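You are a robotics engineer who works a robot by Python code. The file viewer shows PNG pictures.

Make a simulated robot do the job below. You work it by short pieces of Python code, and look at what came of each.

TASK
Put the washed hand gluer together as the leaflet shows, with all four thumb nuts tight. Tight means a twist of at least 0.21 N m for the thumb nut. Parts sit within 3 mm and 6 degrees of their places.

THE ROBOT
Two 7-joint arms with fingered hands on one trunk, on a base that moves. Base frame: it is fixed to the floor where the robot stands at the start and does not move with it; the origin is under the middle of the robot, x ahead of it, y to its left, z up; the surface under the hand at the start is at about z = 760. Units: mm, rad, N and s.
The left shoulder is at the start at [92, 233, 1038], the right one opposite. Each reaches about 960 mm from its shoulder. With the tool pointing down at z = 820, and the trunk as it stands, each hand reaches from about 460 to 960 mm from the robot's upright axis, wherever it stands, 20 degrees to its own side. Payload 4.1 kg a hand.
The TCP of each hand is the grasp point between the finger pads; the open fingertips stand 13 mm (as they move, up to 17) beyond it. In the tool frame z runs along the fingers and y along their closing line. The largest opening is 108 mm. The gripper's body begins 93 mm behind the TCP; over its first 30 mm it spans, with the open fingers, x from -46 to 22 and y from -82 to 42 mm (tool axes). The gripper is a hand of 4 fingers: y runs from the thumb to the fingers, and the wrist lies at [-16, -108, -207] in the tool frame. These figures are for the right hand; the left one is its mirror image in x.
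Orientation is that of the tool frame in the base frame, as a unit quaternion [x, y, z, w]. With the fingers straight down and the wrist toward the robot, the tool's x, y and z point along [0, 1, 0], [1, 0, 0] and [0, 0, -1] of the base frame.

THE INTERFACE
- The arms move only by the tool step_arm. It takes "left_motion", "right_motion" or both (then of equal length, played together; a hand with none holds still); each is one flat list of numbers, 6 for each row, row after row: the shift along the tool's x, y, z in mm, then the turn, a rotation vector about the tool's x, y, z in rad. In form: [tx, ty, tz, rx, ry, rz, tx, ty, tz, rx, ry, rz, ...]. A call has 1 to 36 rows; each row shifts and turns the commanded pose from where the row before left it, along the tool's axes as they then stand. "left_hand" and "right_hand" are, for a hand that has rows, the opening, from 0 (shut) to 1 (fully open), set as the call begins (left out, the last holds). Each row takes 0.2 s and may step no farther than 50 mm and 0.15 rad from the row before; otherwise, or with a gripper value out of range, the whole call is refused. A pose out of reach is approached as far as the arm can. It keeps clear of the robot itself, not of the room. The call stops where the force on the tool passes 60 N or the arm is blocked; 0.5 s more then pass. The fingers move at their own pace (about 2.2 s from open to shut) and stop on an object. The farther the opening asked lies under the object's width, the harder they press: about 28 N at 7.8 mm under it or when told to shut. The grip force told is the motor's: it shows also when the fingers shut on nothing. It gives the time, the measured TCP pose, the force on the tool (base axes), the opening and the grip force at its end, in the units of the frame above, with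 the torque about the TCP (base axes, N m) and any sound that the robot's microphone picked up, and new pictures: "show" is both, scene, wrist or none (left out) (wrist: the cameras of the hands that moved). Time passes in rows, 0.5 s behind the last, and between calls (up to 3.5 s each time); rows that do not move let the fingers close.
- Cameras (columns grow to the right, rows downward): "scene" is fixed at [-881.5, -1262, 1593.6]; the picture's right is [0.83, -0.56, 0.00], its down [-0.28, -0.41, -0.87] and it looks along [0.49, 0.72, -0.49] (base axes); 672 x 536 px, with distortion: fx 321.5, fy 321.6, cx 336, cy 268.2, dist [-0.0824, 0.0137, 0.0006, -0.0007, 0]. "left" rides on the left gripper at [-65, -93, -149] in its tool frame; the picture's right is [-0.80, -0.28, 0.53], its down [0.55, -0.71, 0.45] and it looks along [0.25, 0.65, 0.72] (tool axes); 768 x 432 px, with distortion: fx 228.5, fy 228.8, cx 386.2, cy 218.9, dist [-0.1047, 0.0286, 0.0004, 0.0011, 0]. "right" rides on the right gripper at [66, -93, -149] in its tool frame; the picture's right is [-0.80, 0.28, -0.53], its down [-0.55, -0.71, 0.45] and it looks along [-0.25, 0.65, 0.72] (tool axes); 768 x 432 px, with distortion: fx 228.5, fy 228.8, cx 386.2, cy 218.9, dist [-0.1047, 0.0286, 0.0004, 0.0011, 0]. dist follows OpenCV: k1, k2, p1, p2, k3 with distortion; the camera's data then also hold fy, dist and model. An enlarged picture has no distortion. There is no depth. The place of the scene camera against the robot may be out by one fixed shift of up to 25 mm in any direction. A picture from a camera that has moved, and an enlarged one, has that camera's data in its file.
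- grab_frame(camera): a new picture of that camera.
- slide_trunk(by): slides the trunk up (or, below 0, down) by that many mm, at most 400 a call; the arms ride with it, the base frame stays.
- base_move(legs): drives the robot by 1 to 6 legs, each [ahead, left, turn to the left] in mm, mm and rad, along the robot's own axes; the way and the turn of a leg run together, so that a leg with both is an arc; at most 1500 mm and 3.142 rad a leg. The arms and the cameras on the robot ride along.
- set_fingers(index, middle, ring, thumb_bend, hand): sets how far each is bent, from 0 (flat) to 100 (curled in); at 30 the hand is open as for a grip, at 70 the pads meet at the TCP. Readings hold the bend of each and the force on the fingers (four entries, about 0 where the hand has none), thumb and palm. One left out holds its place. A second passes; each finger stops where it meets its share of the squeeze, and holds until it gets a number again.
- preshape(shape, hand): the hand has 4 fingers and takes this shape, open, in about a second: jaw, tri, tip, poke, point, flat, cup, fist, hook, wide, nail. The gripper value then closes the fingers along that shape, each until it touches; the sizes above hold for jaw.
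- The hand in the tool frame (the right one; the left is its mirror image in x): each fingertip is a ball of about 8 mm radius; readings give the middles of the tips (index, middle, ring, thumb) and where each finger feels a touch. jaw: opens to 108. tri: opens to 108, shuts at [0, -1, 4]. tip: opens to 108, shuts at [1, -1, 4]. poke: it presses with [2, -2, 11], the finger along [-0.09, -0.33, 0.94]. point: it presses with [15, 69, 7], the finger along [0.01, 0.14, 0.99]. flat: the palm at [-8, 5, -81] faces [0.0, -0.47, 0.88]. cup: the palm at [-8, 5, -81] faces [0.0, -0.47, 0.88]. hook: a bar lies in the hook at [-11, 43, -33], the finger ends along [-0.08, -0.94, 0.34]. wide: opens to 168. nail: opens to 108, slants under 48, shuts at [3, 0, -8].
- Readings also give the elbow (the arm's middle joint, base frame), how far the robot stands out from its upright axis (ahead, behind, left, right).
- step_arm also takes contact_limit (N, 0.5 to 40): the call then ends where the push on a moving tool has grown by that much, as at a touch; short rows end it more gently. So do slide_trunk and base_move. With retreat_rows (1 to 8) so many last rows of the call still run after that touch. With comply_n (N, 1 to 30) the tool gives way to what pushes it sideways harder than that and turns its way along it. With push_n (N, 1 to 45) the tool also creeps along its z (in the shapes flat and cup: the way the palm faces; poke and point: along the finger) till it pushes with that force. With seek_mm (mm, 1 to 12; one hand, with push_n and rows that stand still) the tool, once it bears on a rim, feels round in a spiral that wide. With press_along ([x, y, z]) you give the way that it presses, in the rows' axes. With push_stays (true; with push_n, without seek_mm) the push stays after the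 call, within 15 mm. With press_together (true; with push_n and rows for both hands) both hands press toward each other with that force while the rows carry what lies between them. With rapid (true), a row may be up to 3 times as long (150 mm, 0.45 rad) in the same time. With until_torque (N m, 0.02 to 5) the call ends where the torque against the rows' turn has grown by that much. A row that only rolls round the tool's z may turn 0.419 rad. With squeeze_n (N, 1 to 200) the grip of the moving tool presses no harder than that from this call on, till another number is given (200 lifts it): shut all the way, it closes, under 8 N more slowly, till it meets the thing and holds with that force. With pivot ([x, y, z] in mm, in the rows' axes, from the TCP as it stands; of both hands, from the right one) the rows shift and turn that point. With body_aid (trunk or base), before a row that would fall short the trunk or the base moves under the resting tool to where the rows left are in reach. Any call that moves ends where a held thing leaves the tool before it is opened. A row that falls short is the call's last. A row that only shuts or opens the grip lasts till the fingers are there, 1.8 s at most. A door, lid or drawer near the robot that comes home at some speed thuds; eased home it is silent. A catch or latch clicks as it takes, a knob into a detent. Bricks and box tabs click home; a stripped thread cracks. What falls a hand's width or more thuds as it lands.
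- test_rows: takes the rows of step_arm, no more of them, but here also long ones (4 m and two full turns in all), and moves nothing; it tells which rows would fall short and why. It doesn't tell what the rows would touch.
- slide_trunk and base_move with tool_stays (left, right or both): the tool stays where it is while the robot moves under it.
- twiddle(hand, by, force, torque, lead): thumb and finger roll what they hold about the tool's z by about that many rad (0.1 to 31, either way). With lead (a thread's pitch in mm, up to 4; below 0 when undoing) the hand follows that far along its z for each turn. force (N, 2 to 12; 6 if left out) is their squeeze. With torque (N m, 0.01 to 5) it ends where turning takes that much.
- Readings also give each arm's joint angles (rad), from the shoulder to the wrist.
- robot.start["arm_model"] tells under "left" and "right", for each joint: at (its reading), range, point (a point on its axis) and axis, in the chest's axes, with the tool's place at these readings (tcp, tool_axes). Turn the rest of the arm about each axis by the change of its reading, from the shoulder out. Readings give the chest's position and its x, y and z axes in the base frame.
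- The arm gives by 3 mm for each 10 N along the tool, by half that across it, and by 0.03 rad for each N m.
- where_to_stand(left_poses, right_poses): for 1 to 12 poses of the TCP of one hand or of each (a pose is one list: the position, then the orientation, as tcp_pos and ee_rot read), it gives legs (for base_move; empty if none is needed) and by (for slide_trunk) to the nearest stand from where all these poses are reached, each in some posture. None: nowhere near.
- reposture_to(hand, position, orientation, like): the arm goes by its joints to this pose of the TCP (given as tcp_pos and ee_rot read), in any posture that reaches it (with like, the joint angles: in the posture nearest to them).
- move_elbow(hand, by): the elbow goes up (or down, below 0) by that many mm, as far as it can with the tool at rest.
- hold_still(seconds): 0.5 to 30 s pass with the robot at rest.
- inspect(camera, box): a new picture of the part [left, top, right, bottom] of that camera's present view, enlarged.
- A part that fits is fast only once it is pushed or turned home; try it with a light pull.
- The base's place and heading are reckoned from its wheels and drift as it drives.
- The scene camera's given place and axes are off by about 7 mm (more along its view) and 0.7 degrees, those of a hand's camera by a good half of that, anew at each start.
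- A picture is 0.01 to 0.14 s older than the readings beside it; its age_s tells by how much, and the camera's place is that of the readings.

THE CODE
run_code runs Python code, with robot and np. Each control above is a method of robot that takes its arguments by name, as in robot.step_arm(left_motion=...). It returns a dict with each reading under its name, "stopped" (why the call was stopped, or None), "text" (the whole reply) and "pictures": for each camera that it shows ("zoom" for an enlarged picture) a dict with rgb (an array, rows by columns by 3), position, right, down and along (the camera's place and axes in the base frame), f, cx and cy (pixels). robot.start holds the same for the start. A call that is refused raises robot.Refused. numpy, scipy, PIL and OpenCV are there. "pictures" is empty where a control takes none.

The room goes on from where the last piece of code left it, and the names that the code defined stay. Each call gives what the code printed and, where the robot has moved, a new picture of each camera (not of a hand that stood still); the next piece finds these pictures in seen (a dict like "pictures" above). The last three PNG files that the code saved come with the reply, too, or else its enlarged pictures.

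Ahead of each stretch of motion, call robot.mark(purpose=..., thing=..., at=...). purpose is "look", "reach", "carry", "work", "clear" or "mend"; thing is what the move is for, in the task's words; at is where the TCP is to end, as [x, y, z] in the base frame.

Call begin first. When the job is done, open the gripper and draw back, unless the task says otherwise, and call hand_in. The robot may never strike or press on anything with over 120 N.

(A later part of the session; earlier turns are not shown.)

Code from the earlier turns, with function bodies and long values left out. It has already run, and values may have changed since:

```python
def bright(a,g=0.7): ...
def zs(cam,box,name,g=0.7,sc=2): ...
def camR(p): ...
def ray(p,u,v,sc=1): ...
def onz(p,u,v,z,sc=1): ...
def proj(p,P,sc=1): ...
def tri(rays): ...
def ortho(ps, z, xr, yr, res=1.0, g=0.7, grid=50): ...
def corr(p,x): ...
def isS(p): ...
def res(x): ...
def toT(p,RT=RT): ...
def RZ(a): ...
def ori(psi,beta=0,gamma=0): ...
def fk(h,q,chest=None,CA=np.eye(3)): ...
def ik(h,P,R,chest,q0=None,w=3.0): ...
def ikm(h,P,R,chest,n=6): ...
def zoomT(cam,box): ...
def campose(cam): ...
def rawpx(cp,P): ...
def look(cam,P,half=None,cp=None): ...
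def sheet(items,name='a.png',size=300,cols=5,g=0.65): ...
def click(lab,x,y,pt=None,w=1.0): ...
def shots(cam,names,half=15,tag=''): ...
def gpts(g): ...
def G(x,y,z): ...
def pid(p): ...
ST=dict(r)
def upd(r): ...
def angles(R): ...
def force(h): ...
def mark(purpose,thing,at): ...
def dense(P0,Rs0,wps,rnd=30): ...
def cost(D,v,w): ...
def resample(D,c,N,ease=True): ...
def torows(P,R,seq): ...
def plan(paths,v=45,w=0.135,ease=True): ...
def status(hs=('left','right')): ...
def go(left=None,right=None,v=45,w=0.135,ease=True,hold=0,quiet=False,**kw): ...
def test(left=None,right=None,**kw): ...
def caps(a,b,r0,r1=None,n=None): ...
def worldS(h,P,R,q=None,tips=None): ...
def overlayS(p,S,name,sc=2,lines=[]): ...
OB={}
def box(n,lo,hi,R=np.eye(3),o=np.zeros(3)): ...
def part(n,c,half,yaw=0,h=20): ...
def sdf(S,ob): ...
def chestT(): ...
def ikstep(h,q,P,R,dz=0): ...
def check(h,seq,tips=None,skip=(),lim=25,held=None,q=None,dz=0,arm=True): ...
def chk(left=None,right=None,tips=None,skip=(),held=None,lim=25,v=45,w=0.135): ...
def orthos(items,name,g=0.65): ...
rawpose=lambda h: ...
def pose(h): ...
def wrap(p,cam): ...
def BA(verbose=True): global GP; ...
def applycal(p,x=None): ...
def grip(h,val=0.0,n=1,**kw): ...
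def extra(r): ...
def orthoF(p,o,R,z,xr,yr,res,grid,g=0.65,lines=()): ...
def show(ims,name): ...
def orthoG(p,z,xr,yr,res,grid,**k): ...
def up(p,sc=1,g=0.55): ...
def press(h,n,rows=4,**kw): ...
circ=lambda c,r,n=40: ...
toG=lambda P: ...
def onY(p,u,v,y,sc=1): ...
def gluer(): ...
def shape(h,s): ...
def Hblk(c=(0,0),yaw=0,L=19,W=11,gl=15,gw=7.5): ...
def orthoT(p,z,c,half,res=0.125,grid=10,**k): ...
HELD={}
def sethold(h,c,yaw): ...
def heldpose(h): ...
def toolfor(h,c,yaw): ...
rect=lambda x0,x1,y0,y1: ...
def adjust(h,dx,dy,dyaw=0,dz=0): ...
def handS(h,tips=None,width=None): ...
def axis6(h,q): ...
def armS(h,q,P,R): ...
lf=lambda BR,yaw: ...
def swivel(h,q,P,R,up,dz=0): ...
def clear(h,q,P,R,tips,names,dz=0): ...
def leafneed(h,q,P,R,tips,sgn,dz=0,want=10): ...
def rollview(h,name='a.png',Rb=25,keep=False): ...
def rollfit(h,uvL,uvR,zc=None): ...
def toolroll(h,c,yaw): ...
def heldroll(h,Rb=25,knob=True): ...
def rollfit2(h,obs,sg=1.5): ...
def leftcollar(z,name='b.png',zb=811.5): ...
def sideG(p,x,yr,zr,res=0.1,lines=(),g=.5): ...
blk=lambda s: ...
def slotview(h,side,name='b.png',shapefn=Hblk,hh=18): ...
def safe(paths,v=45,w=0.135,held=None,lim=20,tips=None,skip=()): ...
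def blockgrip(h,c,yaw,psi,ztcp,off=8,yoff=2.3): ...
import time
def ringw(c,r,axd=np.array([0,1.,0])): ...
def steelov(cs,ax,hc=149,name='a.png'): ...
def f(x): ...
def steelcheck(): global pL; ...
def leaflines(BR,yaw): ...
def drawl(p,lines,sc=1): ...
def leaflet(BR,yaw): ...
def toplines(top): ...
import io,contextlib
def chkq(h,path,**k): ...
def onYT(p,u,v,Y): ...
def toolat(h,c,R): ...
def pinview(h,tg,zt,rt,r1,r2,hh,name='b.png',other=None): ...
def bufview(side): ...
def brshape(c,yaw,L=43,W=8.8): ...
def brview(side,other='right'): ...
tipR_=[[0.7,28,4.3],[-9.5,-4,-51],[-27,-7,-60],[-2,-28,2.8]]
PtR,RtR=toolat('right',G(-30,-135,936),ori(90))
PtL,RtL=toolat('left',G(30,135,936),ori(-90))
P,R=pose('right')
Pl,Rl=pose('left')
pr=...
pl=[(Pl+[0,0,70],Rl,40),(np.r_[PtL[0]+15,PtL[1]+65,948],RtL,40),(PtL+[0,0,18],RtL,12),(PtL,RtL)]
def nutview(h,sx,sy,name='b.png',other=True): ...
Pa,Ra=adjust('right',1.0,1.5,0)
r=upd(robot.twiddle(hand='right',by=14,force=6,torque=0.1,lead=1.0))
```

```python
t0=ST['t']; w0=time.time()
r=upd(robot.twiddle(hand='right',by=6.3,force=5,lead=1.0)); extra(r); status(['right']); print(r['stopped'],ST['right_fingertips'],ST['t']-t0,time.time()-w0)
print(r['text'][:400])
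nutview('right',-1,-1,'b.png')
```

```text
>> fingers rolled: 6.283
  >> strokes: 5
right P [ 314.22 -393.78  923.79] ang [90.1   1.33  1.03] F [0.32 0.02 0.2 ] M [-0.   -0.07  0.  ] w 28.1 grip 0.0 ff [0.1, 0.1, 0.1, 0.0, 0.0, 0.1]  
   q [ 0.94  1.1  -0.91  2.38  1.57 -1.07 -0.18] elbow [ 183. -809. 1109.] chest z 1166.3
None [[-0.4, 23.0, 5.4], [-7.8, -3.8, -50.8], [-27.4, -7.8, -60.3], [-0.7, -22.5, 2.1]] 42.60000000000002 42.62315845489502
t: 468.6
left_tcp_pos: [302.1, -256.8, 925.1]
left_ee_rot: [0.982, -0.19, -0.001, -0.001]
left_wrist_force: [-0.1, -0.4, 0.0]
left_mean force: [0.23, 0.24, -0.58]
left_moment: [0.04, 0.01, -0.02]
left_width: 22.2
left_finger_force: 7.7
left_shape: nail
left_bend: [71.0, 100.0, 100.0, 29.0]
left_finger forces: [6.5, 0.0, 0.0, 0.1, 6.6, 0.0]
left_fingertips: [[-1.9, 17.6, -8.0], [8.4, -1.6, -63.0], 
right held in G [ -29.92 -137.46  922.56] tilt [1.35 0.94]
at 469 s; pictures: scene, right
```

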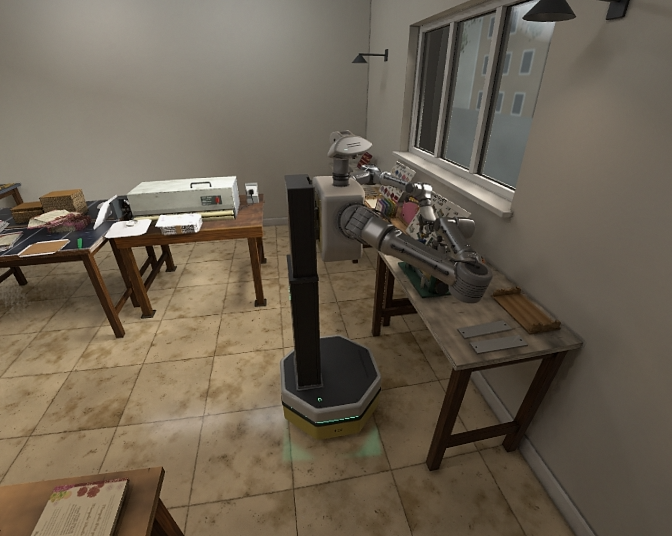

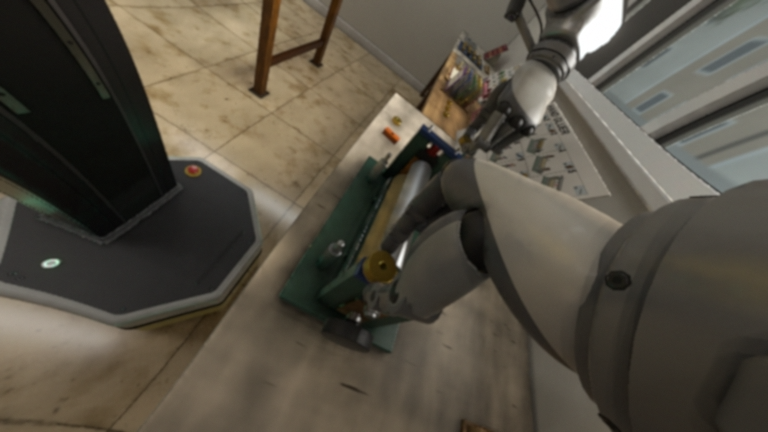

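View /workdir/runs/start0/b.png

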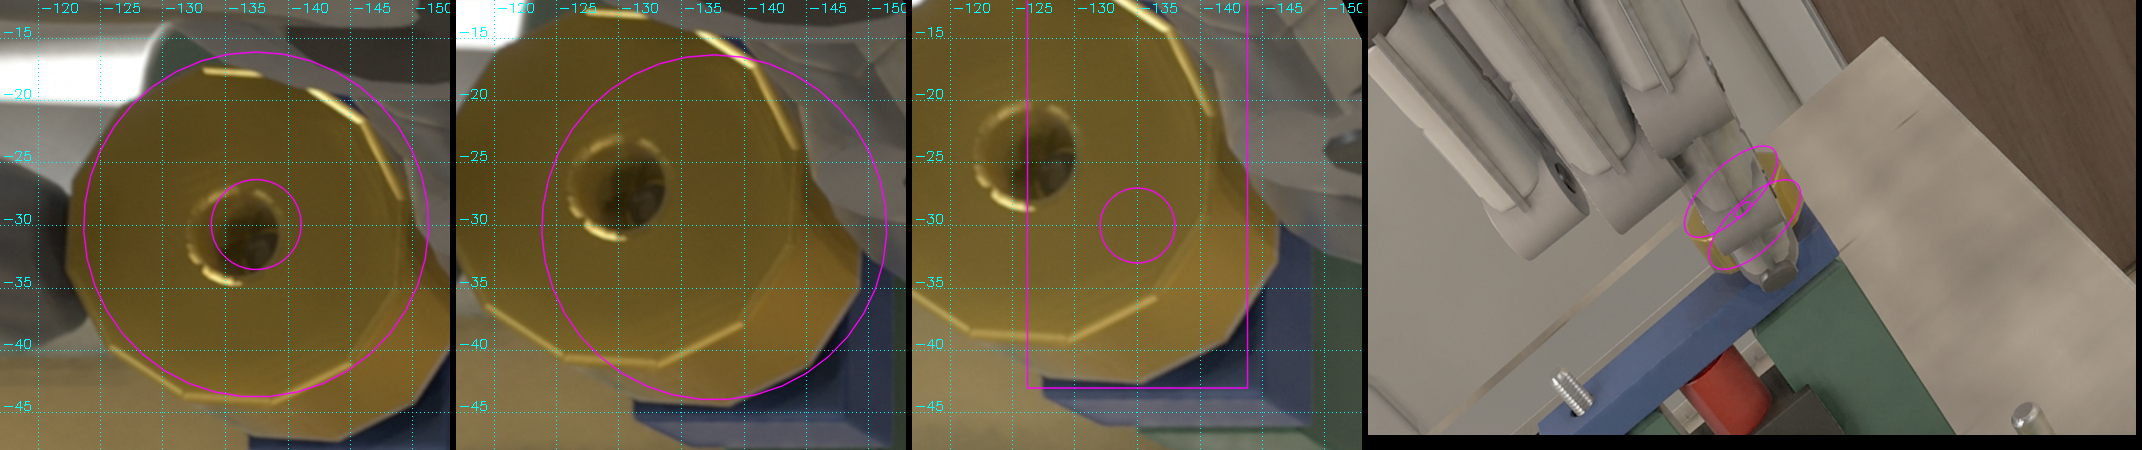

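```python
HELD.pop('right',None)
P,R=pose('right'); Rs_=ori(90,0,-6); cn=G(-30.3,-135.3,922.4)
tip=np.array(ST['right_fingertips'][0])+[0,0,0]
Pc=cn+[0,9,0]-Rs_@tip*[1,1,0]; Pc[2]=922.4+9.5-(Rs_@tip)[2]; print(Pc)
path=[(P+[0,0,17],R,5),(Pc+[0,0,3.5],Rs_,2),(Pc+[0,0,1],Rs_)]
if safe({'right':path},v=10,lim=12):
    mark('work','thumb nut',Pc)
    go(right=path,v=10,quiet=True)
    r=press('right',3.5,rows=5)
    P,R=pose('right'); print(ST['right_fingertips'],ST.get('right_touch'))
    if ST.get('right_touch') and ST['right_touch'][0]: print('contact in G',toG(P+R@np.array(ST['right_touch'][0])))
    pa=look('right',cn,half=45); po=look('left',cn,half=40); show([orthoG(pa,922.4,(-48,-12),(-153,-117),0.08,5,g=.8),up(pa),up(po)],'a.png')
```

```text
[ 313.63 -407.12  934.87]
right rows 5 ik err 0.4 end q [ 0.85  1.19 -0.83  2.38  1.67 -0.96 -0.32] 
   near: {'studFR': (6.6, 4, (0, 23, 7)), 'bridgeR': (9.6, 0, (0, 23, 7))}
right P [ 314.53 -407.29  934.79] ang [89.7  -0.12 -6.06] F [-0.5  1.2  1.8] M [0.06 0.01 0.03] w 30.4 grip 0.1 ff [2.3, 0.0, 0.1, 0.1, 0.1, 0.1] [[2.5, 24.4, 12.8], None, None, None] 
   q [ 0.85  1.19 -0.83  2.4   1.65 -0.96 -0.3 ] elbow [ 152. -834. 1110.] chest z 1166.3
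[[-0.7, 23.1, 4.7], [-7.8, -3.8, -50.8], [-27.4, -7.8, -60.3], [-0.7, -22.5, 2.1]] [[2.5, 24.4, 12.8], None, None, None]
contact in G [ -32.19 -124.3   924.63]
at 472 s; pictures: scene, right
```

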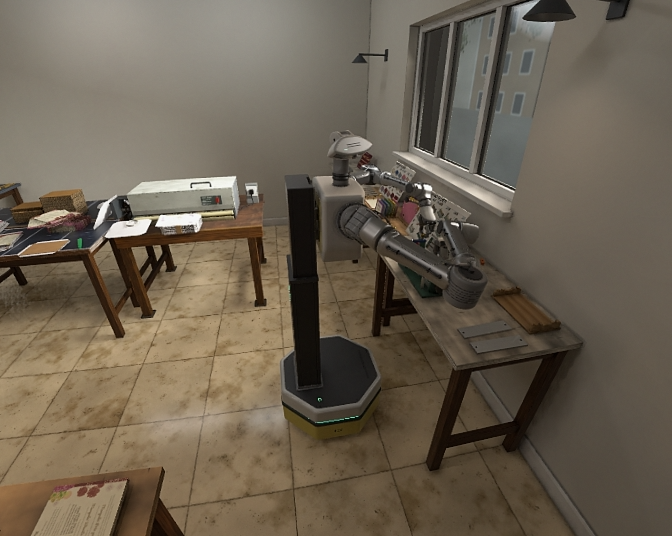

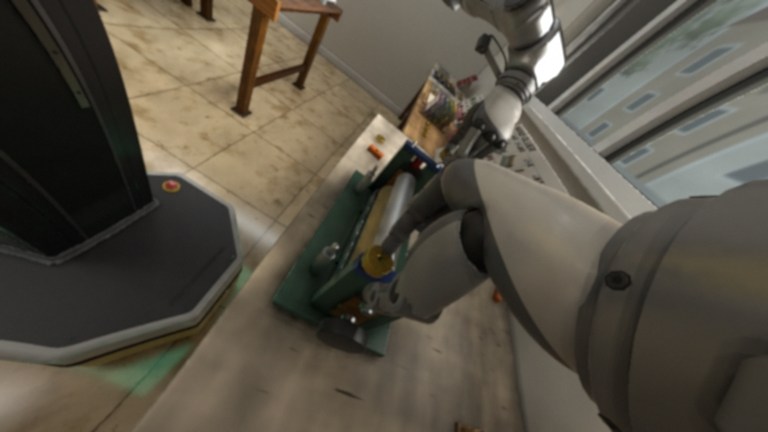

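View /workdir/runs/start0/a.png

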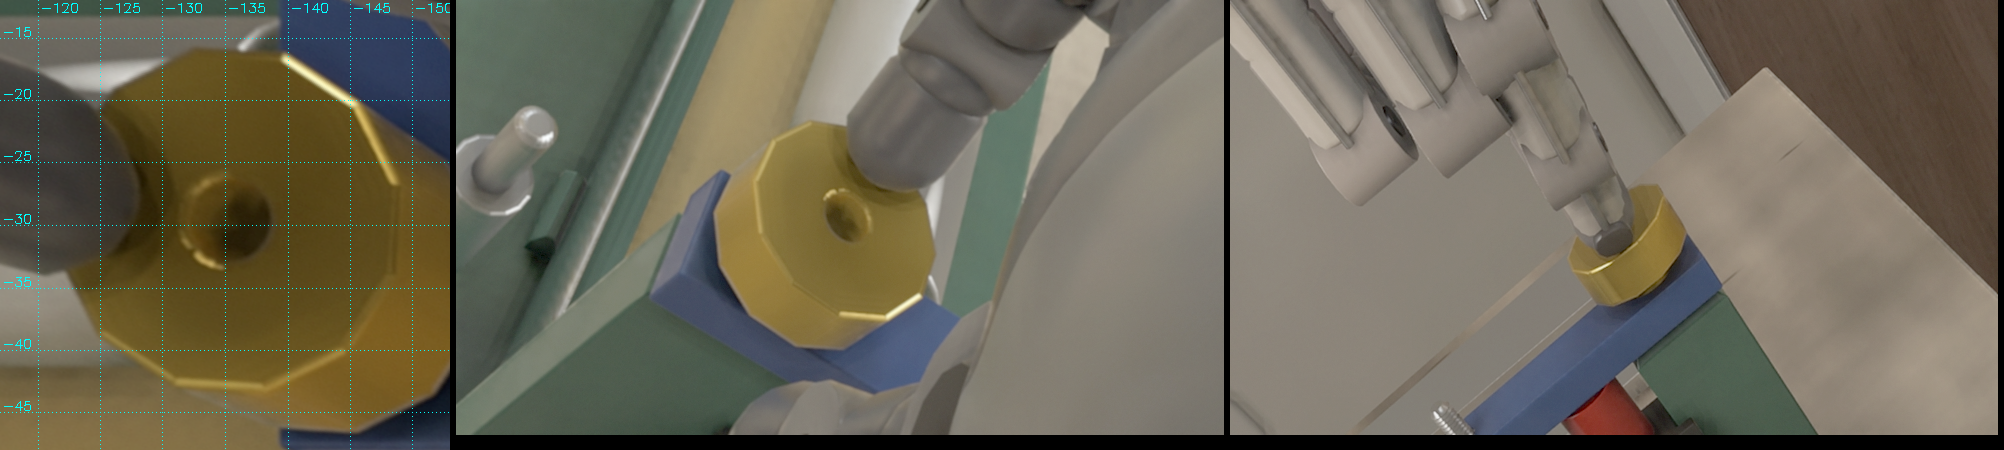

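```python
def spin(h,centre,ref,turns,rad=8.5,n=10,push=4,**kw):
    P,R=pose(h); c0=(P+R@np.array(ref))[:2]-centre[:2]; a0=np.arctan2(c0[1],c0[0]); r0=np.linalg.norm(c0); N=int(round(turns*n))
    pts=[c0]+[(rad+(r0-rad)*max(0,1-k/3))*np.array([np.cos(a0-2*np.pi*k/n),np.sin(a0-2*np.pi*k/n)]) for k in range(1,N+1)]
    rows=[np.r_[R.T@np.r_[b-a,-1/n],0,0,0] for a,b in zip(pts[:-1],pts[1:])]
    r=upd(robot.step_arm(**{h+'_motion':[float(x) for x in np.ravel(rows)]},push_n=push,**kw))
    if r['stopped']: print('STOPPED',r['stopped'])
    extra(r); status([h]); P1,R1=pose(h); print('sank',round(P[2]-P1[2],2),'tip at',toG(P1+R1@np.array(ref))); return r
cn=G(-30,-135,922.4)
mark('work','thumb nut',pose('right')[0])
r=spin('right',cn,(0,24.4,13),2)
pa=look('right',cn,half=45); po=look('left',cn,half=40); show([orthoG(pa,922.4,(-48,-12),(-153,-117),0.08,5,g=.8),up(pa),up(po)],'a.png')
```

```text
right P [ 314.66 -410.68  932.53] ang [89.47  0.04 -5.93] F [ 2.68 -3.87  3.  ] M [ 0.02 -0.02 -0.06] w 26.8 grip 0.0 ff [7.4, 0.0, 0.0, 0.1, 0.0, 0.0] [[1.0, 17.0, 11.4], None, None, None] 
   q [ 0.84  1.19 -0.82  2.4   1.65 -0.96 -0.3 ] elbow [ 145. -835. 1108.] chest z 1165.6
sank 2.26 tip at [ -29.47 -127.69  922.12]
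at 476 s; pictures: scene, right
```

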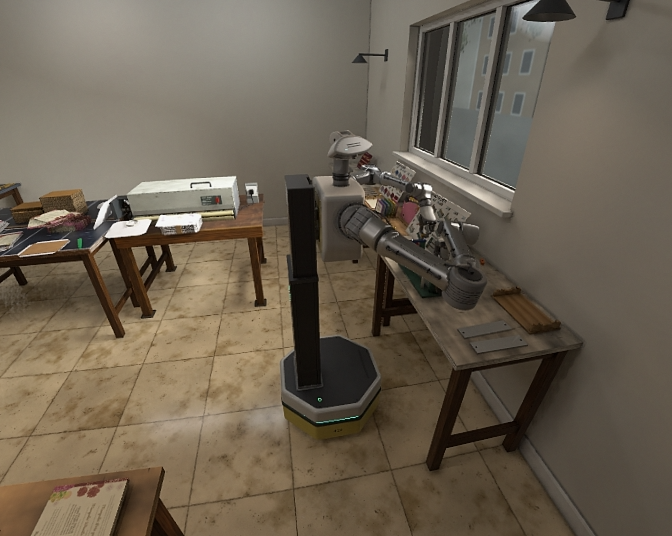

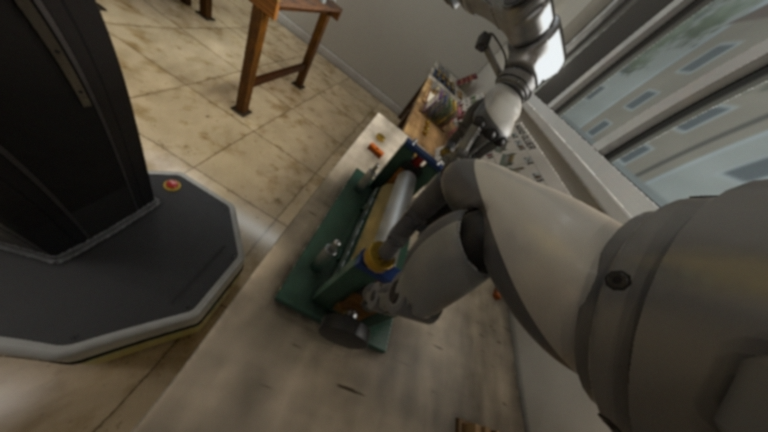

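View /workdir/runs/start0/a.png

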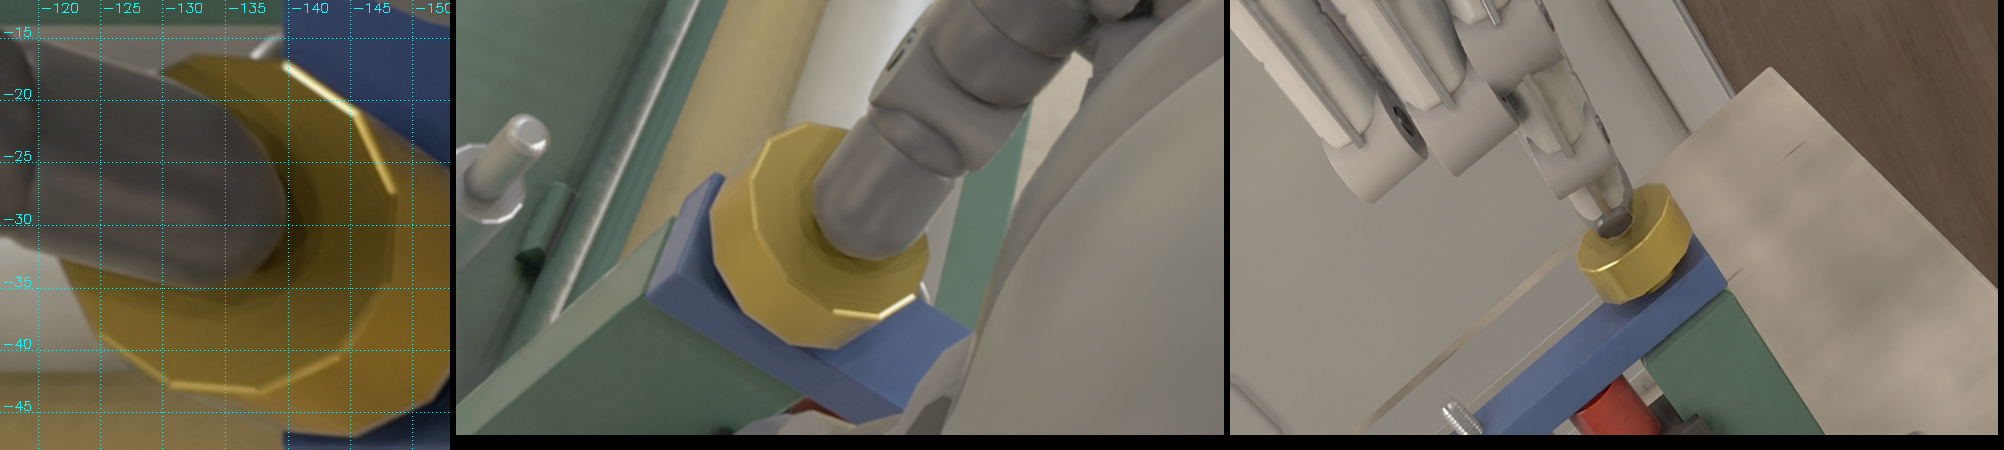

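```python
def orbitrows(h,centre,ref,turns,rad=20,n=12,out=26):
    P,R=pose(h); c0=(P+R@np.array(ref))[:2]-centre[:2]; a0=np.arctan2(c0[1],c0[0]); r0=np.linalg.norm(c0); N=int(round(turns*n))
    pts=[c0]+[(rad+(r0-rad)*max(0,1-k/2)+(out-rad)*(k==N and out>0))*np.array([np.cos(a0-2*np.pi*k/n),np.sin(a0-2*np.pi*k/n)]) for k in range(1,N+1)]
    return [np.r_[R.T@np.r_[b-a,0],0,0,0] for a,b in zip(pts[:-1],pts[1:])]
def orbit(h,centre,ref,turns,**kw):
    rows=orbitrows(h,centre,ref,turns,**kw)
    for i in range(0,len(rows),36):
        r=upd(robot.step_arm(**{h+'_motion':[float(x) for x in np.ravel(rows[i:i+36])]}))
        if r['stopped']: print('STOPPED',r['stopped']); break
    extra(r); status([h]); print('  ',ST[h+'_fingertips']); return r
def nutpic(h,sx,sy,z,name='a.png'):
    x,y=30*sx,135*sy; c=G(x,y,z); pa=look(h,G(x,y,912),half=42); po=look('left' if h=='right' else 'right',G(x,y,912),half=36)
    ring=lambda zz,r:[G(a,b,zz) for a,b in circ((x,y),r)]
    ims=[orthoG(pa,z,(x-18,x+18),(y-18,y+18),0.08,5,g=.8,lines=[circ((x,y),13.8),circ((x,y),3.6)]),orthoG(pa,906.3,(x-18,x+18),(y-18,y+18),0.08,5,g=.8,lines=[rect(-43,43,y-8.8,y+8.8)])]
    if po is not None: ims.append(drawl(po,[ring(z,13.8),ring(z-9.8,13.8),[G(a,b,906.3) for a,b in rect(-43,43,y-8.8,y+8.8)]],1.3))
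    show(ims,name); return pa,po
P,R=pose('right'); Ro=ori(90); cn=G(-30,-135,922.4)
Po=np.r_[cn[:2]+[0,27]-(Ro@[0,42.5,0])[:2],921.8]
mark('mend','thumb nut',Po)
go(right=[(P+[0,0,4],R)],v=5,ease=False,quiet=True)
go(right=[(Po+[0,0,15],Ro,2)],v=4,w=0.02,ease=False,right_hand=0.62,quiet=True)
print(ST['right_fingertips'])
go(right=[(Po,Ro)],v=4.5,ease=False,contact_limit=4)
nutpic('right',-1,-1,922.4)
```

```text
[[0.0, 41.3, 4.9], [-7.8, -3.8, -50.8], [-27.4, -7.8, -60.3], [-4.3, -41.6, 2.8]]
right P [ 315.02 -407.63  921.71] ang [90.48  0.08 -0.01] F [-0.05 -0.13 -0.9 ] M [0.01 0.01 0.02] w 71.6 grip 0.1 ff [0.1, 0.0, 0.0, 0.1, 0.0, 0.0]  
   q [ 0.9   1.15 -0.88  2.4   1.58 -1.05 -0.24] elbow [ 166. -823. 1105.] chest z 1166.0
at 480 s; pictures: scene, right, a.png
```

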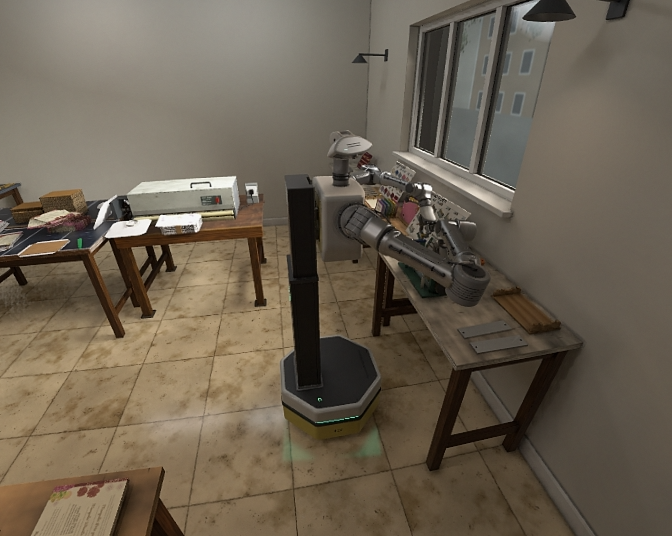

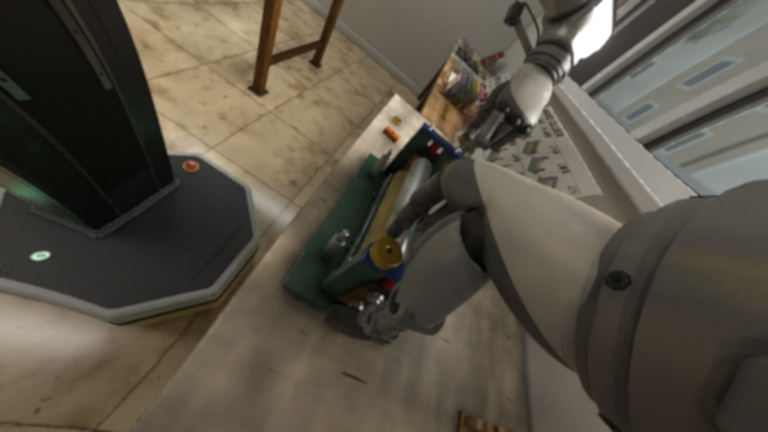

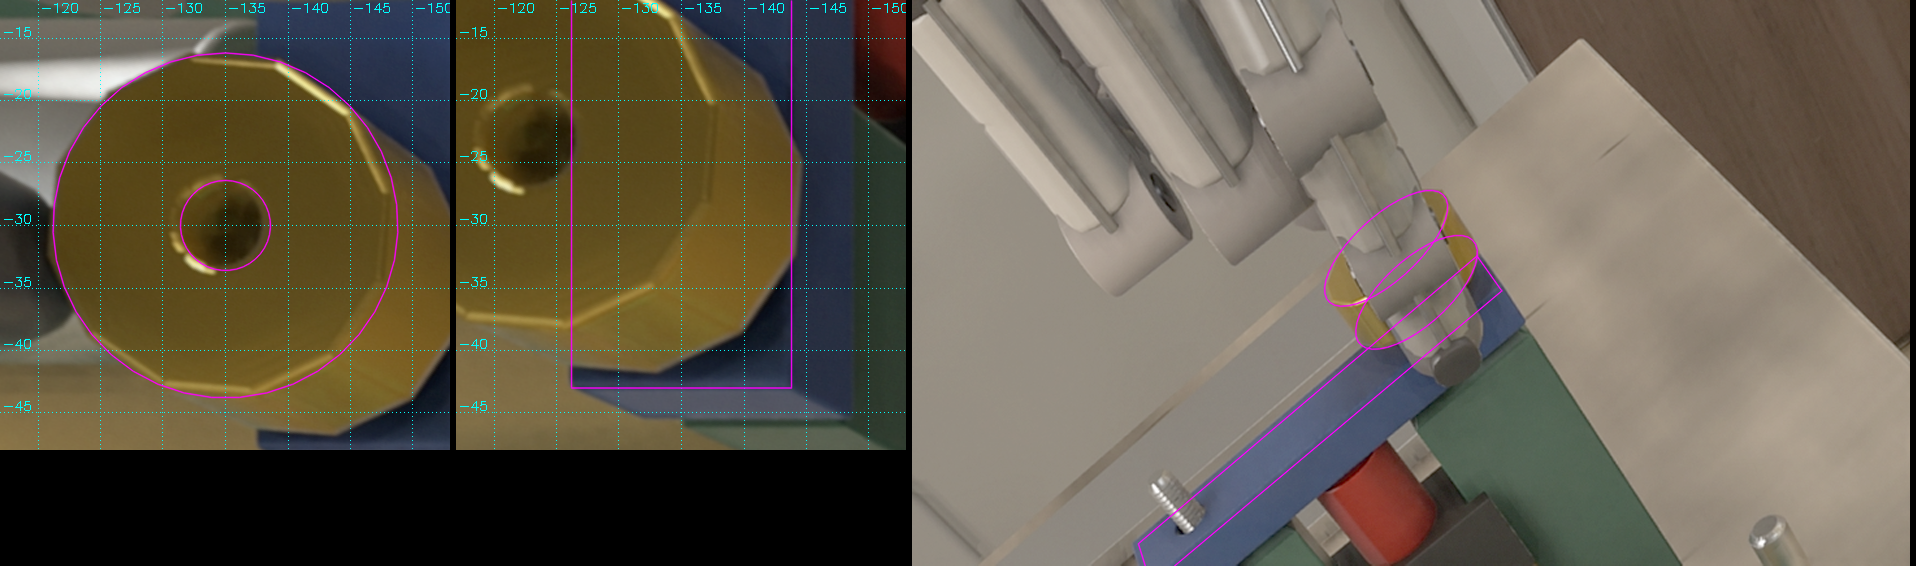

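View /workdir/runs/start0/a.png

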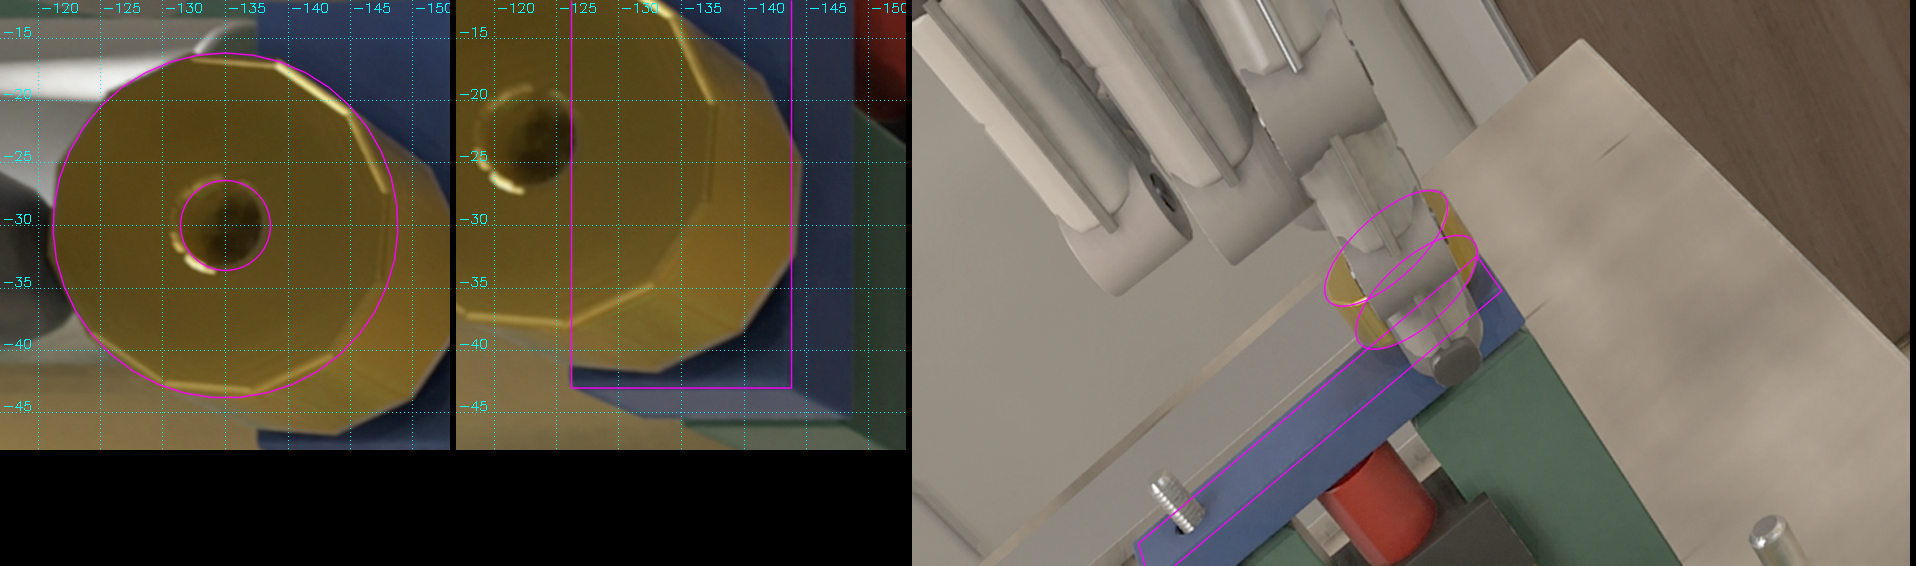

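```python
mark('work','thumb nut',pose('right')[0])
r=orbit('right',cn,(0,42.5,4),1.17,rad=20,n=12,out=0)
nutpic('right',-1,-1,921.0)
```

```text
right P [ 331.71 -425.64  921.7 ] ang [90.38  0.01 -0.01] F [1.72 2.12 0.  ] M [ 0.04  0.01 -0.06] w 70.5 grip 0.1 ff [2.6, 0.1, 0.1, 0.1, 0.0, 0.0] [[4.4, 36.5, 3.5], None, None, None] 
   q [ 0.89  1.17 -0.86  2.34  1.64 -1.06 -0.33] elbow [ 163. -825. 1111.] chest z 1166.0
   [[0.7, 40.8, 2.9], [-7.8, -3.8, -50.8], [-27.4, -7.8, -60.3], [-4.3, -41.6, 2.8]]
at 484 s; pictures: scene, right, a.png
```

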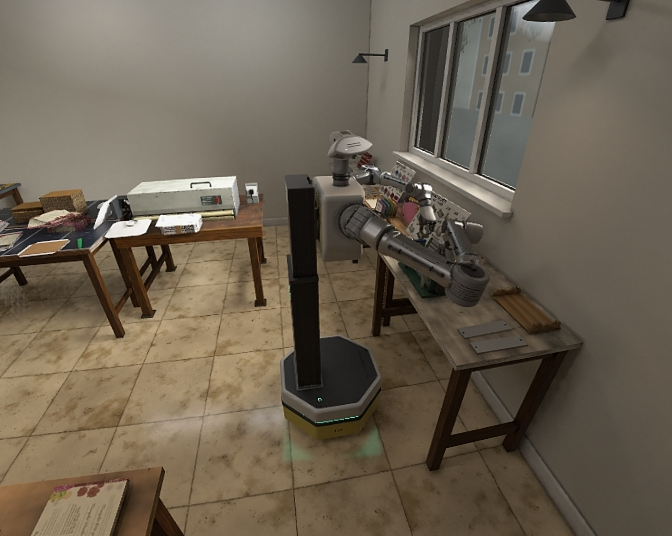

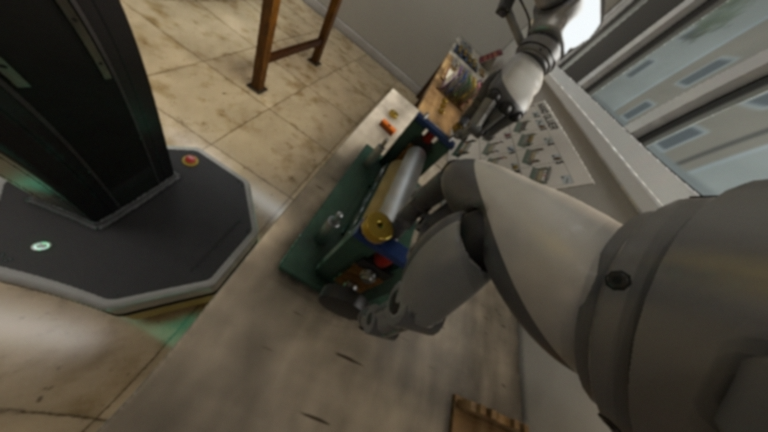

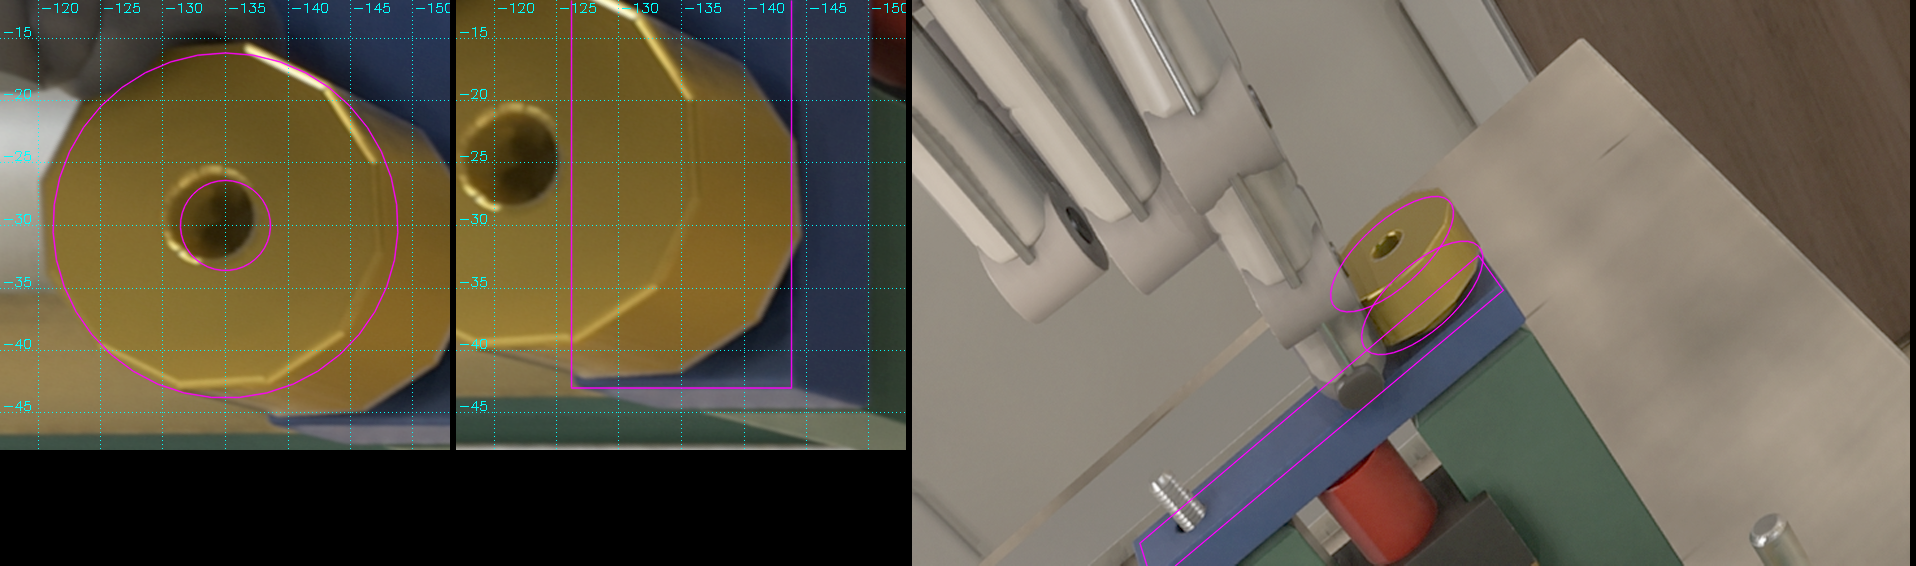

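```python
def rollrange(h,Pn,psis):
    P,R=pose(h); out=[]
    for psi in psis:
        rows,seq=plan({h:[(Pn,ori(angles(R)[0])),(Pn,ori((psi+angles(R)[0])/2)),(Pn,ori(psi))]},45,0.14,False)
        t=robot.test_rows(**{h+'_motion':[float(x) for x in rows[h][:36].ravel()]})['text']
        b=io.StringIO()
        with contextlib.redirect_stdout(b): check(h,seq[h],lim=14,tips=tipR_ if h=='right' else None,skip=('studFR','bridgeR','bridgeL','studBL') )
        print(psi,t.split('\n')[0][:150],'|',b.getvalue().replace('\n',' ')[10:])
rollrange('right',G(-30,-135,924.3),(175,160,145,60,40,20,0))
```

```text
175 every row is in reach |  12 ik err 0.0 end q [ 1.21  0.8  -1.03  1.99  2.12 -1.76 -1.56]     near: {'bufR': (14.0, 11, (-2, -28, 4))} 
160 every row is in reach |  10 ik err 0.0 end q [ 1.15  0.85 -0.97  2.02  2.1  -1.65 -1.37]     near: {'bufR': (14.0, 9, (-2, -28, 4))} 
145 every row is in reach |  8 ik err 0.0 end q [ 1.09  0.91 -0.93  2.08  2.06 -1.51 -1.17]     near: {} 
60 every row is in reach |  5 ik err 11.5 end q [ 0.78  1.07 -0.87  2.51  1.03 -1.17  0.49]     near: {} 
40 every row is in reach |  8 ik err 33.5 end q [ 0.54  0.72 -0.62  2.51  0.75 -1.68  0.67]     near: {} 
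20 right hand would fall short: row 9, 10 (row 9: joint 3, 4 at its end (1 is at the shoulder); short by 2.0 mm and 0.07 rad; another posture of the arm  |  10 ik err 33.8 end q [ 0.49  0.46 -0.63  2.51  0.42 -2.01  0.8 ]     near: {'bufR': (13.0, 9, (1, 28, 6))} 
0 right hand would fall short: row 10, 11, 12, 13 (row 10: joint 3, 4 at its end (1 is at the shoulder); short by 1.0 mm and 0.122 rad; another posture  |  13 ik err 40.1 end q [ 0.78  0.73 -1.01  2.51  0.48 -2.01  1.54]     near: {'bufR': (13.0, 12, (1, 28, 6))}
at 484 s; pictures: scene
```

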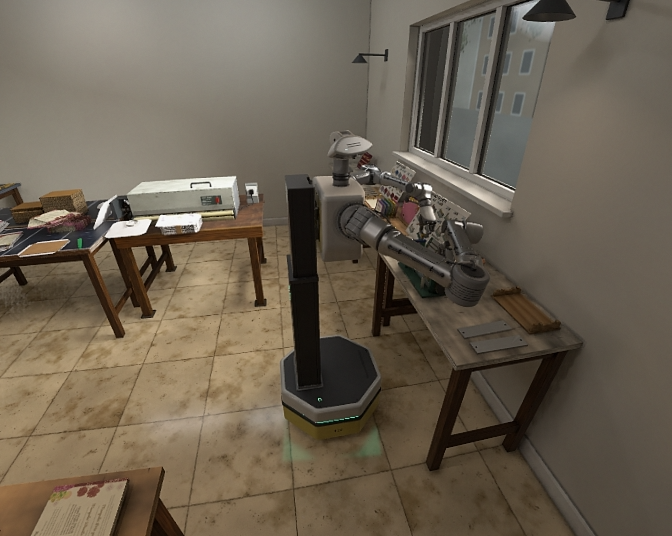

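```python
P,R=pose('right'); Pn=G(-30,-135,924.3)
mark('work','thumb nut',Pn)
go(right=[(P+[1,8,1],R,4),(Pn,ori(105),3)],v=14,quiet=True)
def rollrows(a,step=0.3):
    n=max(2,int(np.ceil(abs(a)/step))+1); w=np.ones(n); w[0]=w[-1]=0.5
    return [[0,0,0,0,0,a*x/w.sum()] for x in w]
def rows_(h,rows,**kw):
    r=upd(robot.step_arm(**{h+'_motion':[float(x) for x in np.ravel(rows)]},**kw)); return r
def st(h,tag=''):
    P,R=rawpose(h); print(tag,'t',ST['t'],'G',toG(P).round(1),'ang',np.round(angles(R),1),'F',ST[h+'_wrist_force'],'M',ST[h+'_moment'],'w',ST[h+'_width'],'g',ST[h+'_finger_force'],ST['stopped'] or '',ST.get('sound','') or '')
psi=angles(pose('right')[1])[0]
r=rows_('right',rollrows(-np.radians(180-psi),0.25),right_hand=0.35); st('right','back'); status(['right'])
nutpic('right',-1,-1,922.7)
```

```text
back t 487.4 G [ -31.7 -135.6  923.4] ang [179.8  -0.1  -0.3] F [-1.0, -0.4, 0.3] M [-0.02, -0.01, 0.01] w 38.3 g 0.1  
right P [ 313.02 -392.92  923.86] ang [179.92  -0.17  -0.32] F [-0.77 -0.75  0.3 ] M [-0.01 -0.02  0.01] w 38.3 grip 0.1 ff [0.1, 0.0, 0.0, 0.0, 0.0, 0.0]  
   q [ 1.23  0.79 -1.05  2.    2.13 -1.78 -1.62] elbow [ 284. -689. 1129.] chest z 1165.8
at 487 s; pictures: scene, right, a.png
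```

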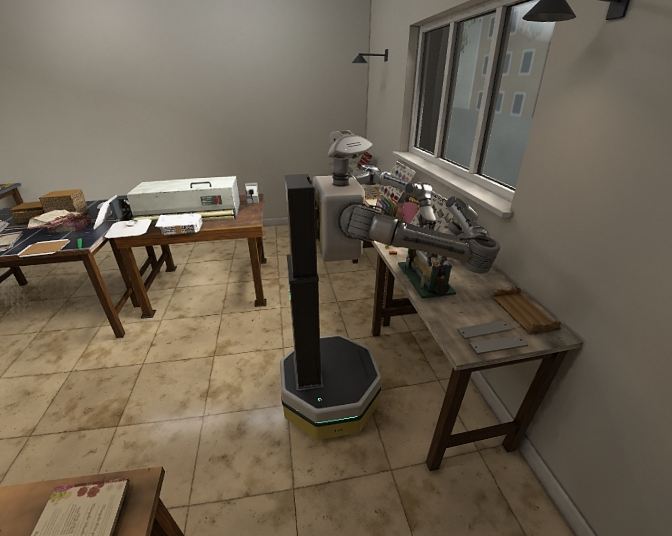

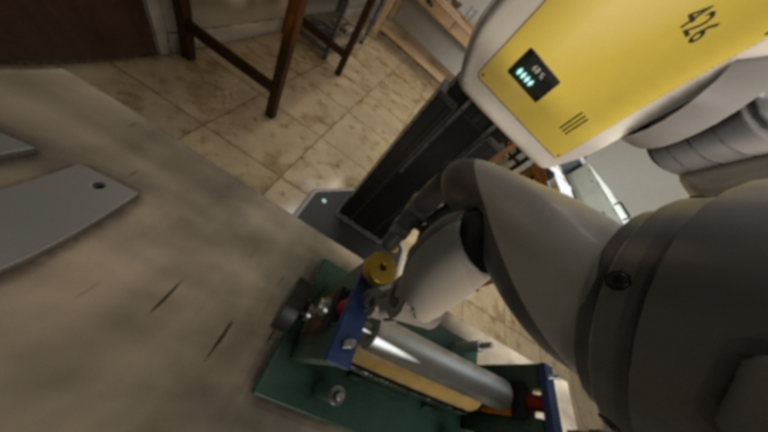

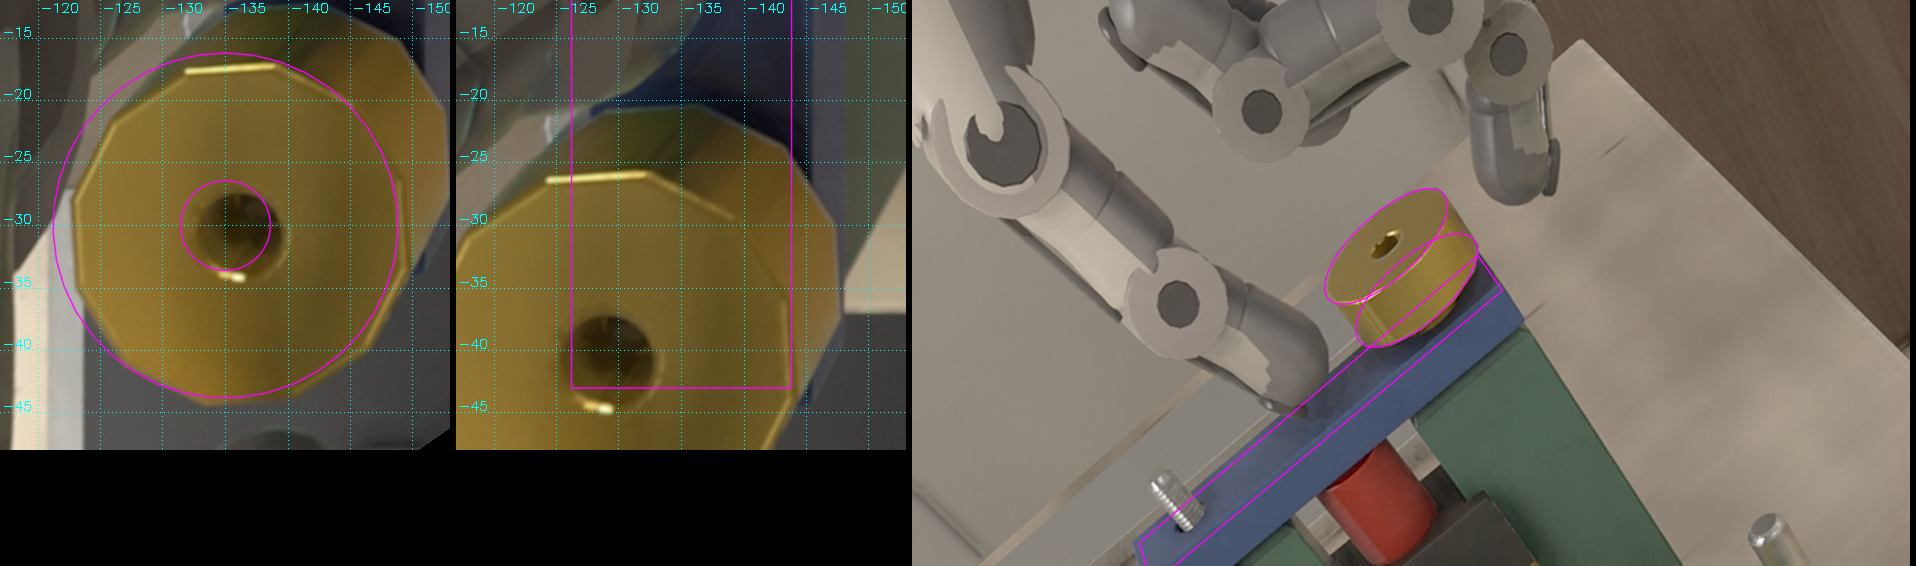

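```python
Z=[0.]*6
r=rows_('right',[Z]*4+rollrows(np.radians(110),0.26),right_hand=0.0,squeeze_n=10,until_torque=0.15); extra(r); st('right','turn'); status(['right']); print(ST['right_fingertips'])
nutpic('right',-1,-1,922.4)
```

```text
turn t 491.3 G [ -31.4 -135.7  923.5] ang [69.9  0.1 -0.1] F [2.7, -0.7, 0.3] M [0.02, -0.02, 0.04] w 21.0 g 10.3  
right P [ 313.39 -393.15  924.05] ang [70.03  0.15 -0.11] F [2.76 0.39 0.3 ] M [ 0.03 -0.01  0.04] w 21.0 grip 10.3 ff [8.6, 0.1, 0.1, 0.0, 7.1, 0.1] [[-0.1, 12.9, 4.2], None, None, [-1.2, -12.7, 2.9]] 
   q [ 0.95  1.18 -1.04  2.51  1.18 -0.97  0.34] elbow [ 168. -824. 1121.] chest z 1164.2
[[0.0, 18.2, 4.1], [-8.9, -3.0, -63.4], [-27.3, -3.3, -71.4], [-1.1, -18.4, 3.1]]
at 491 s; pictures: scene, right, a.png
```

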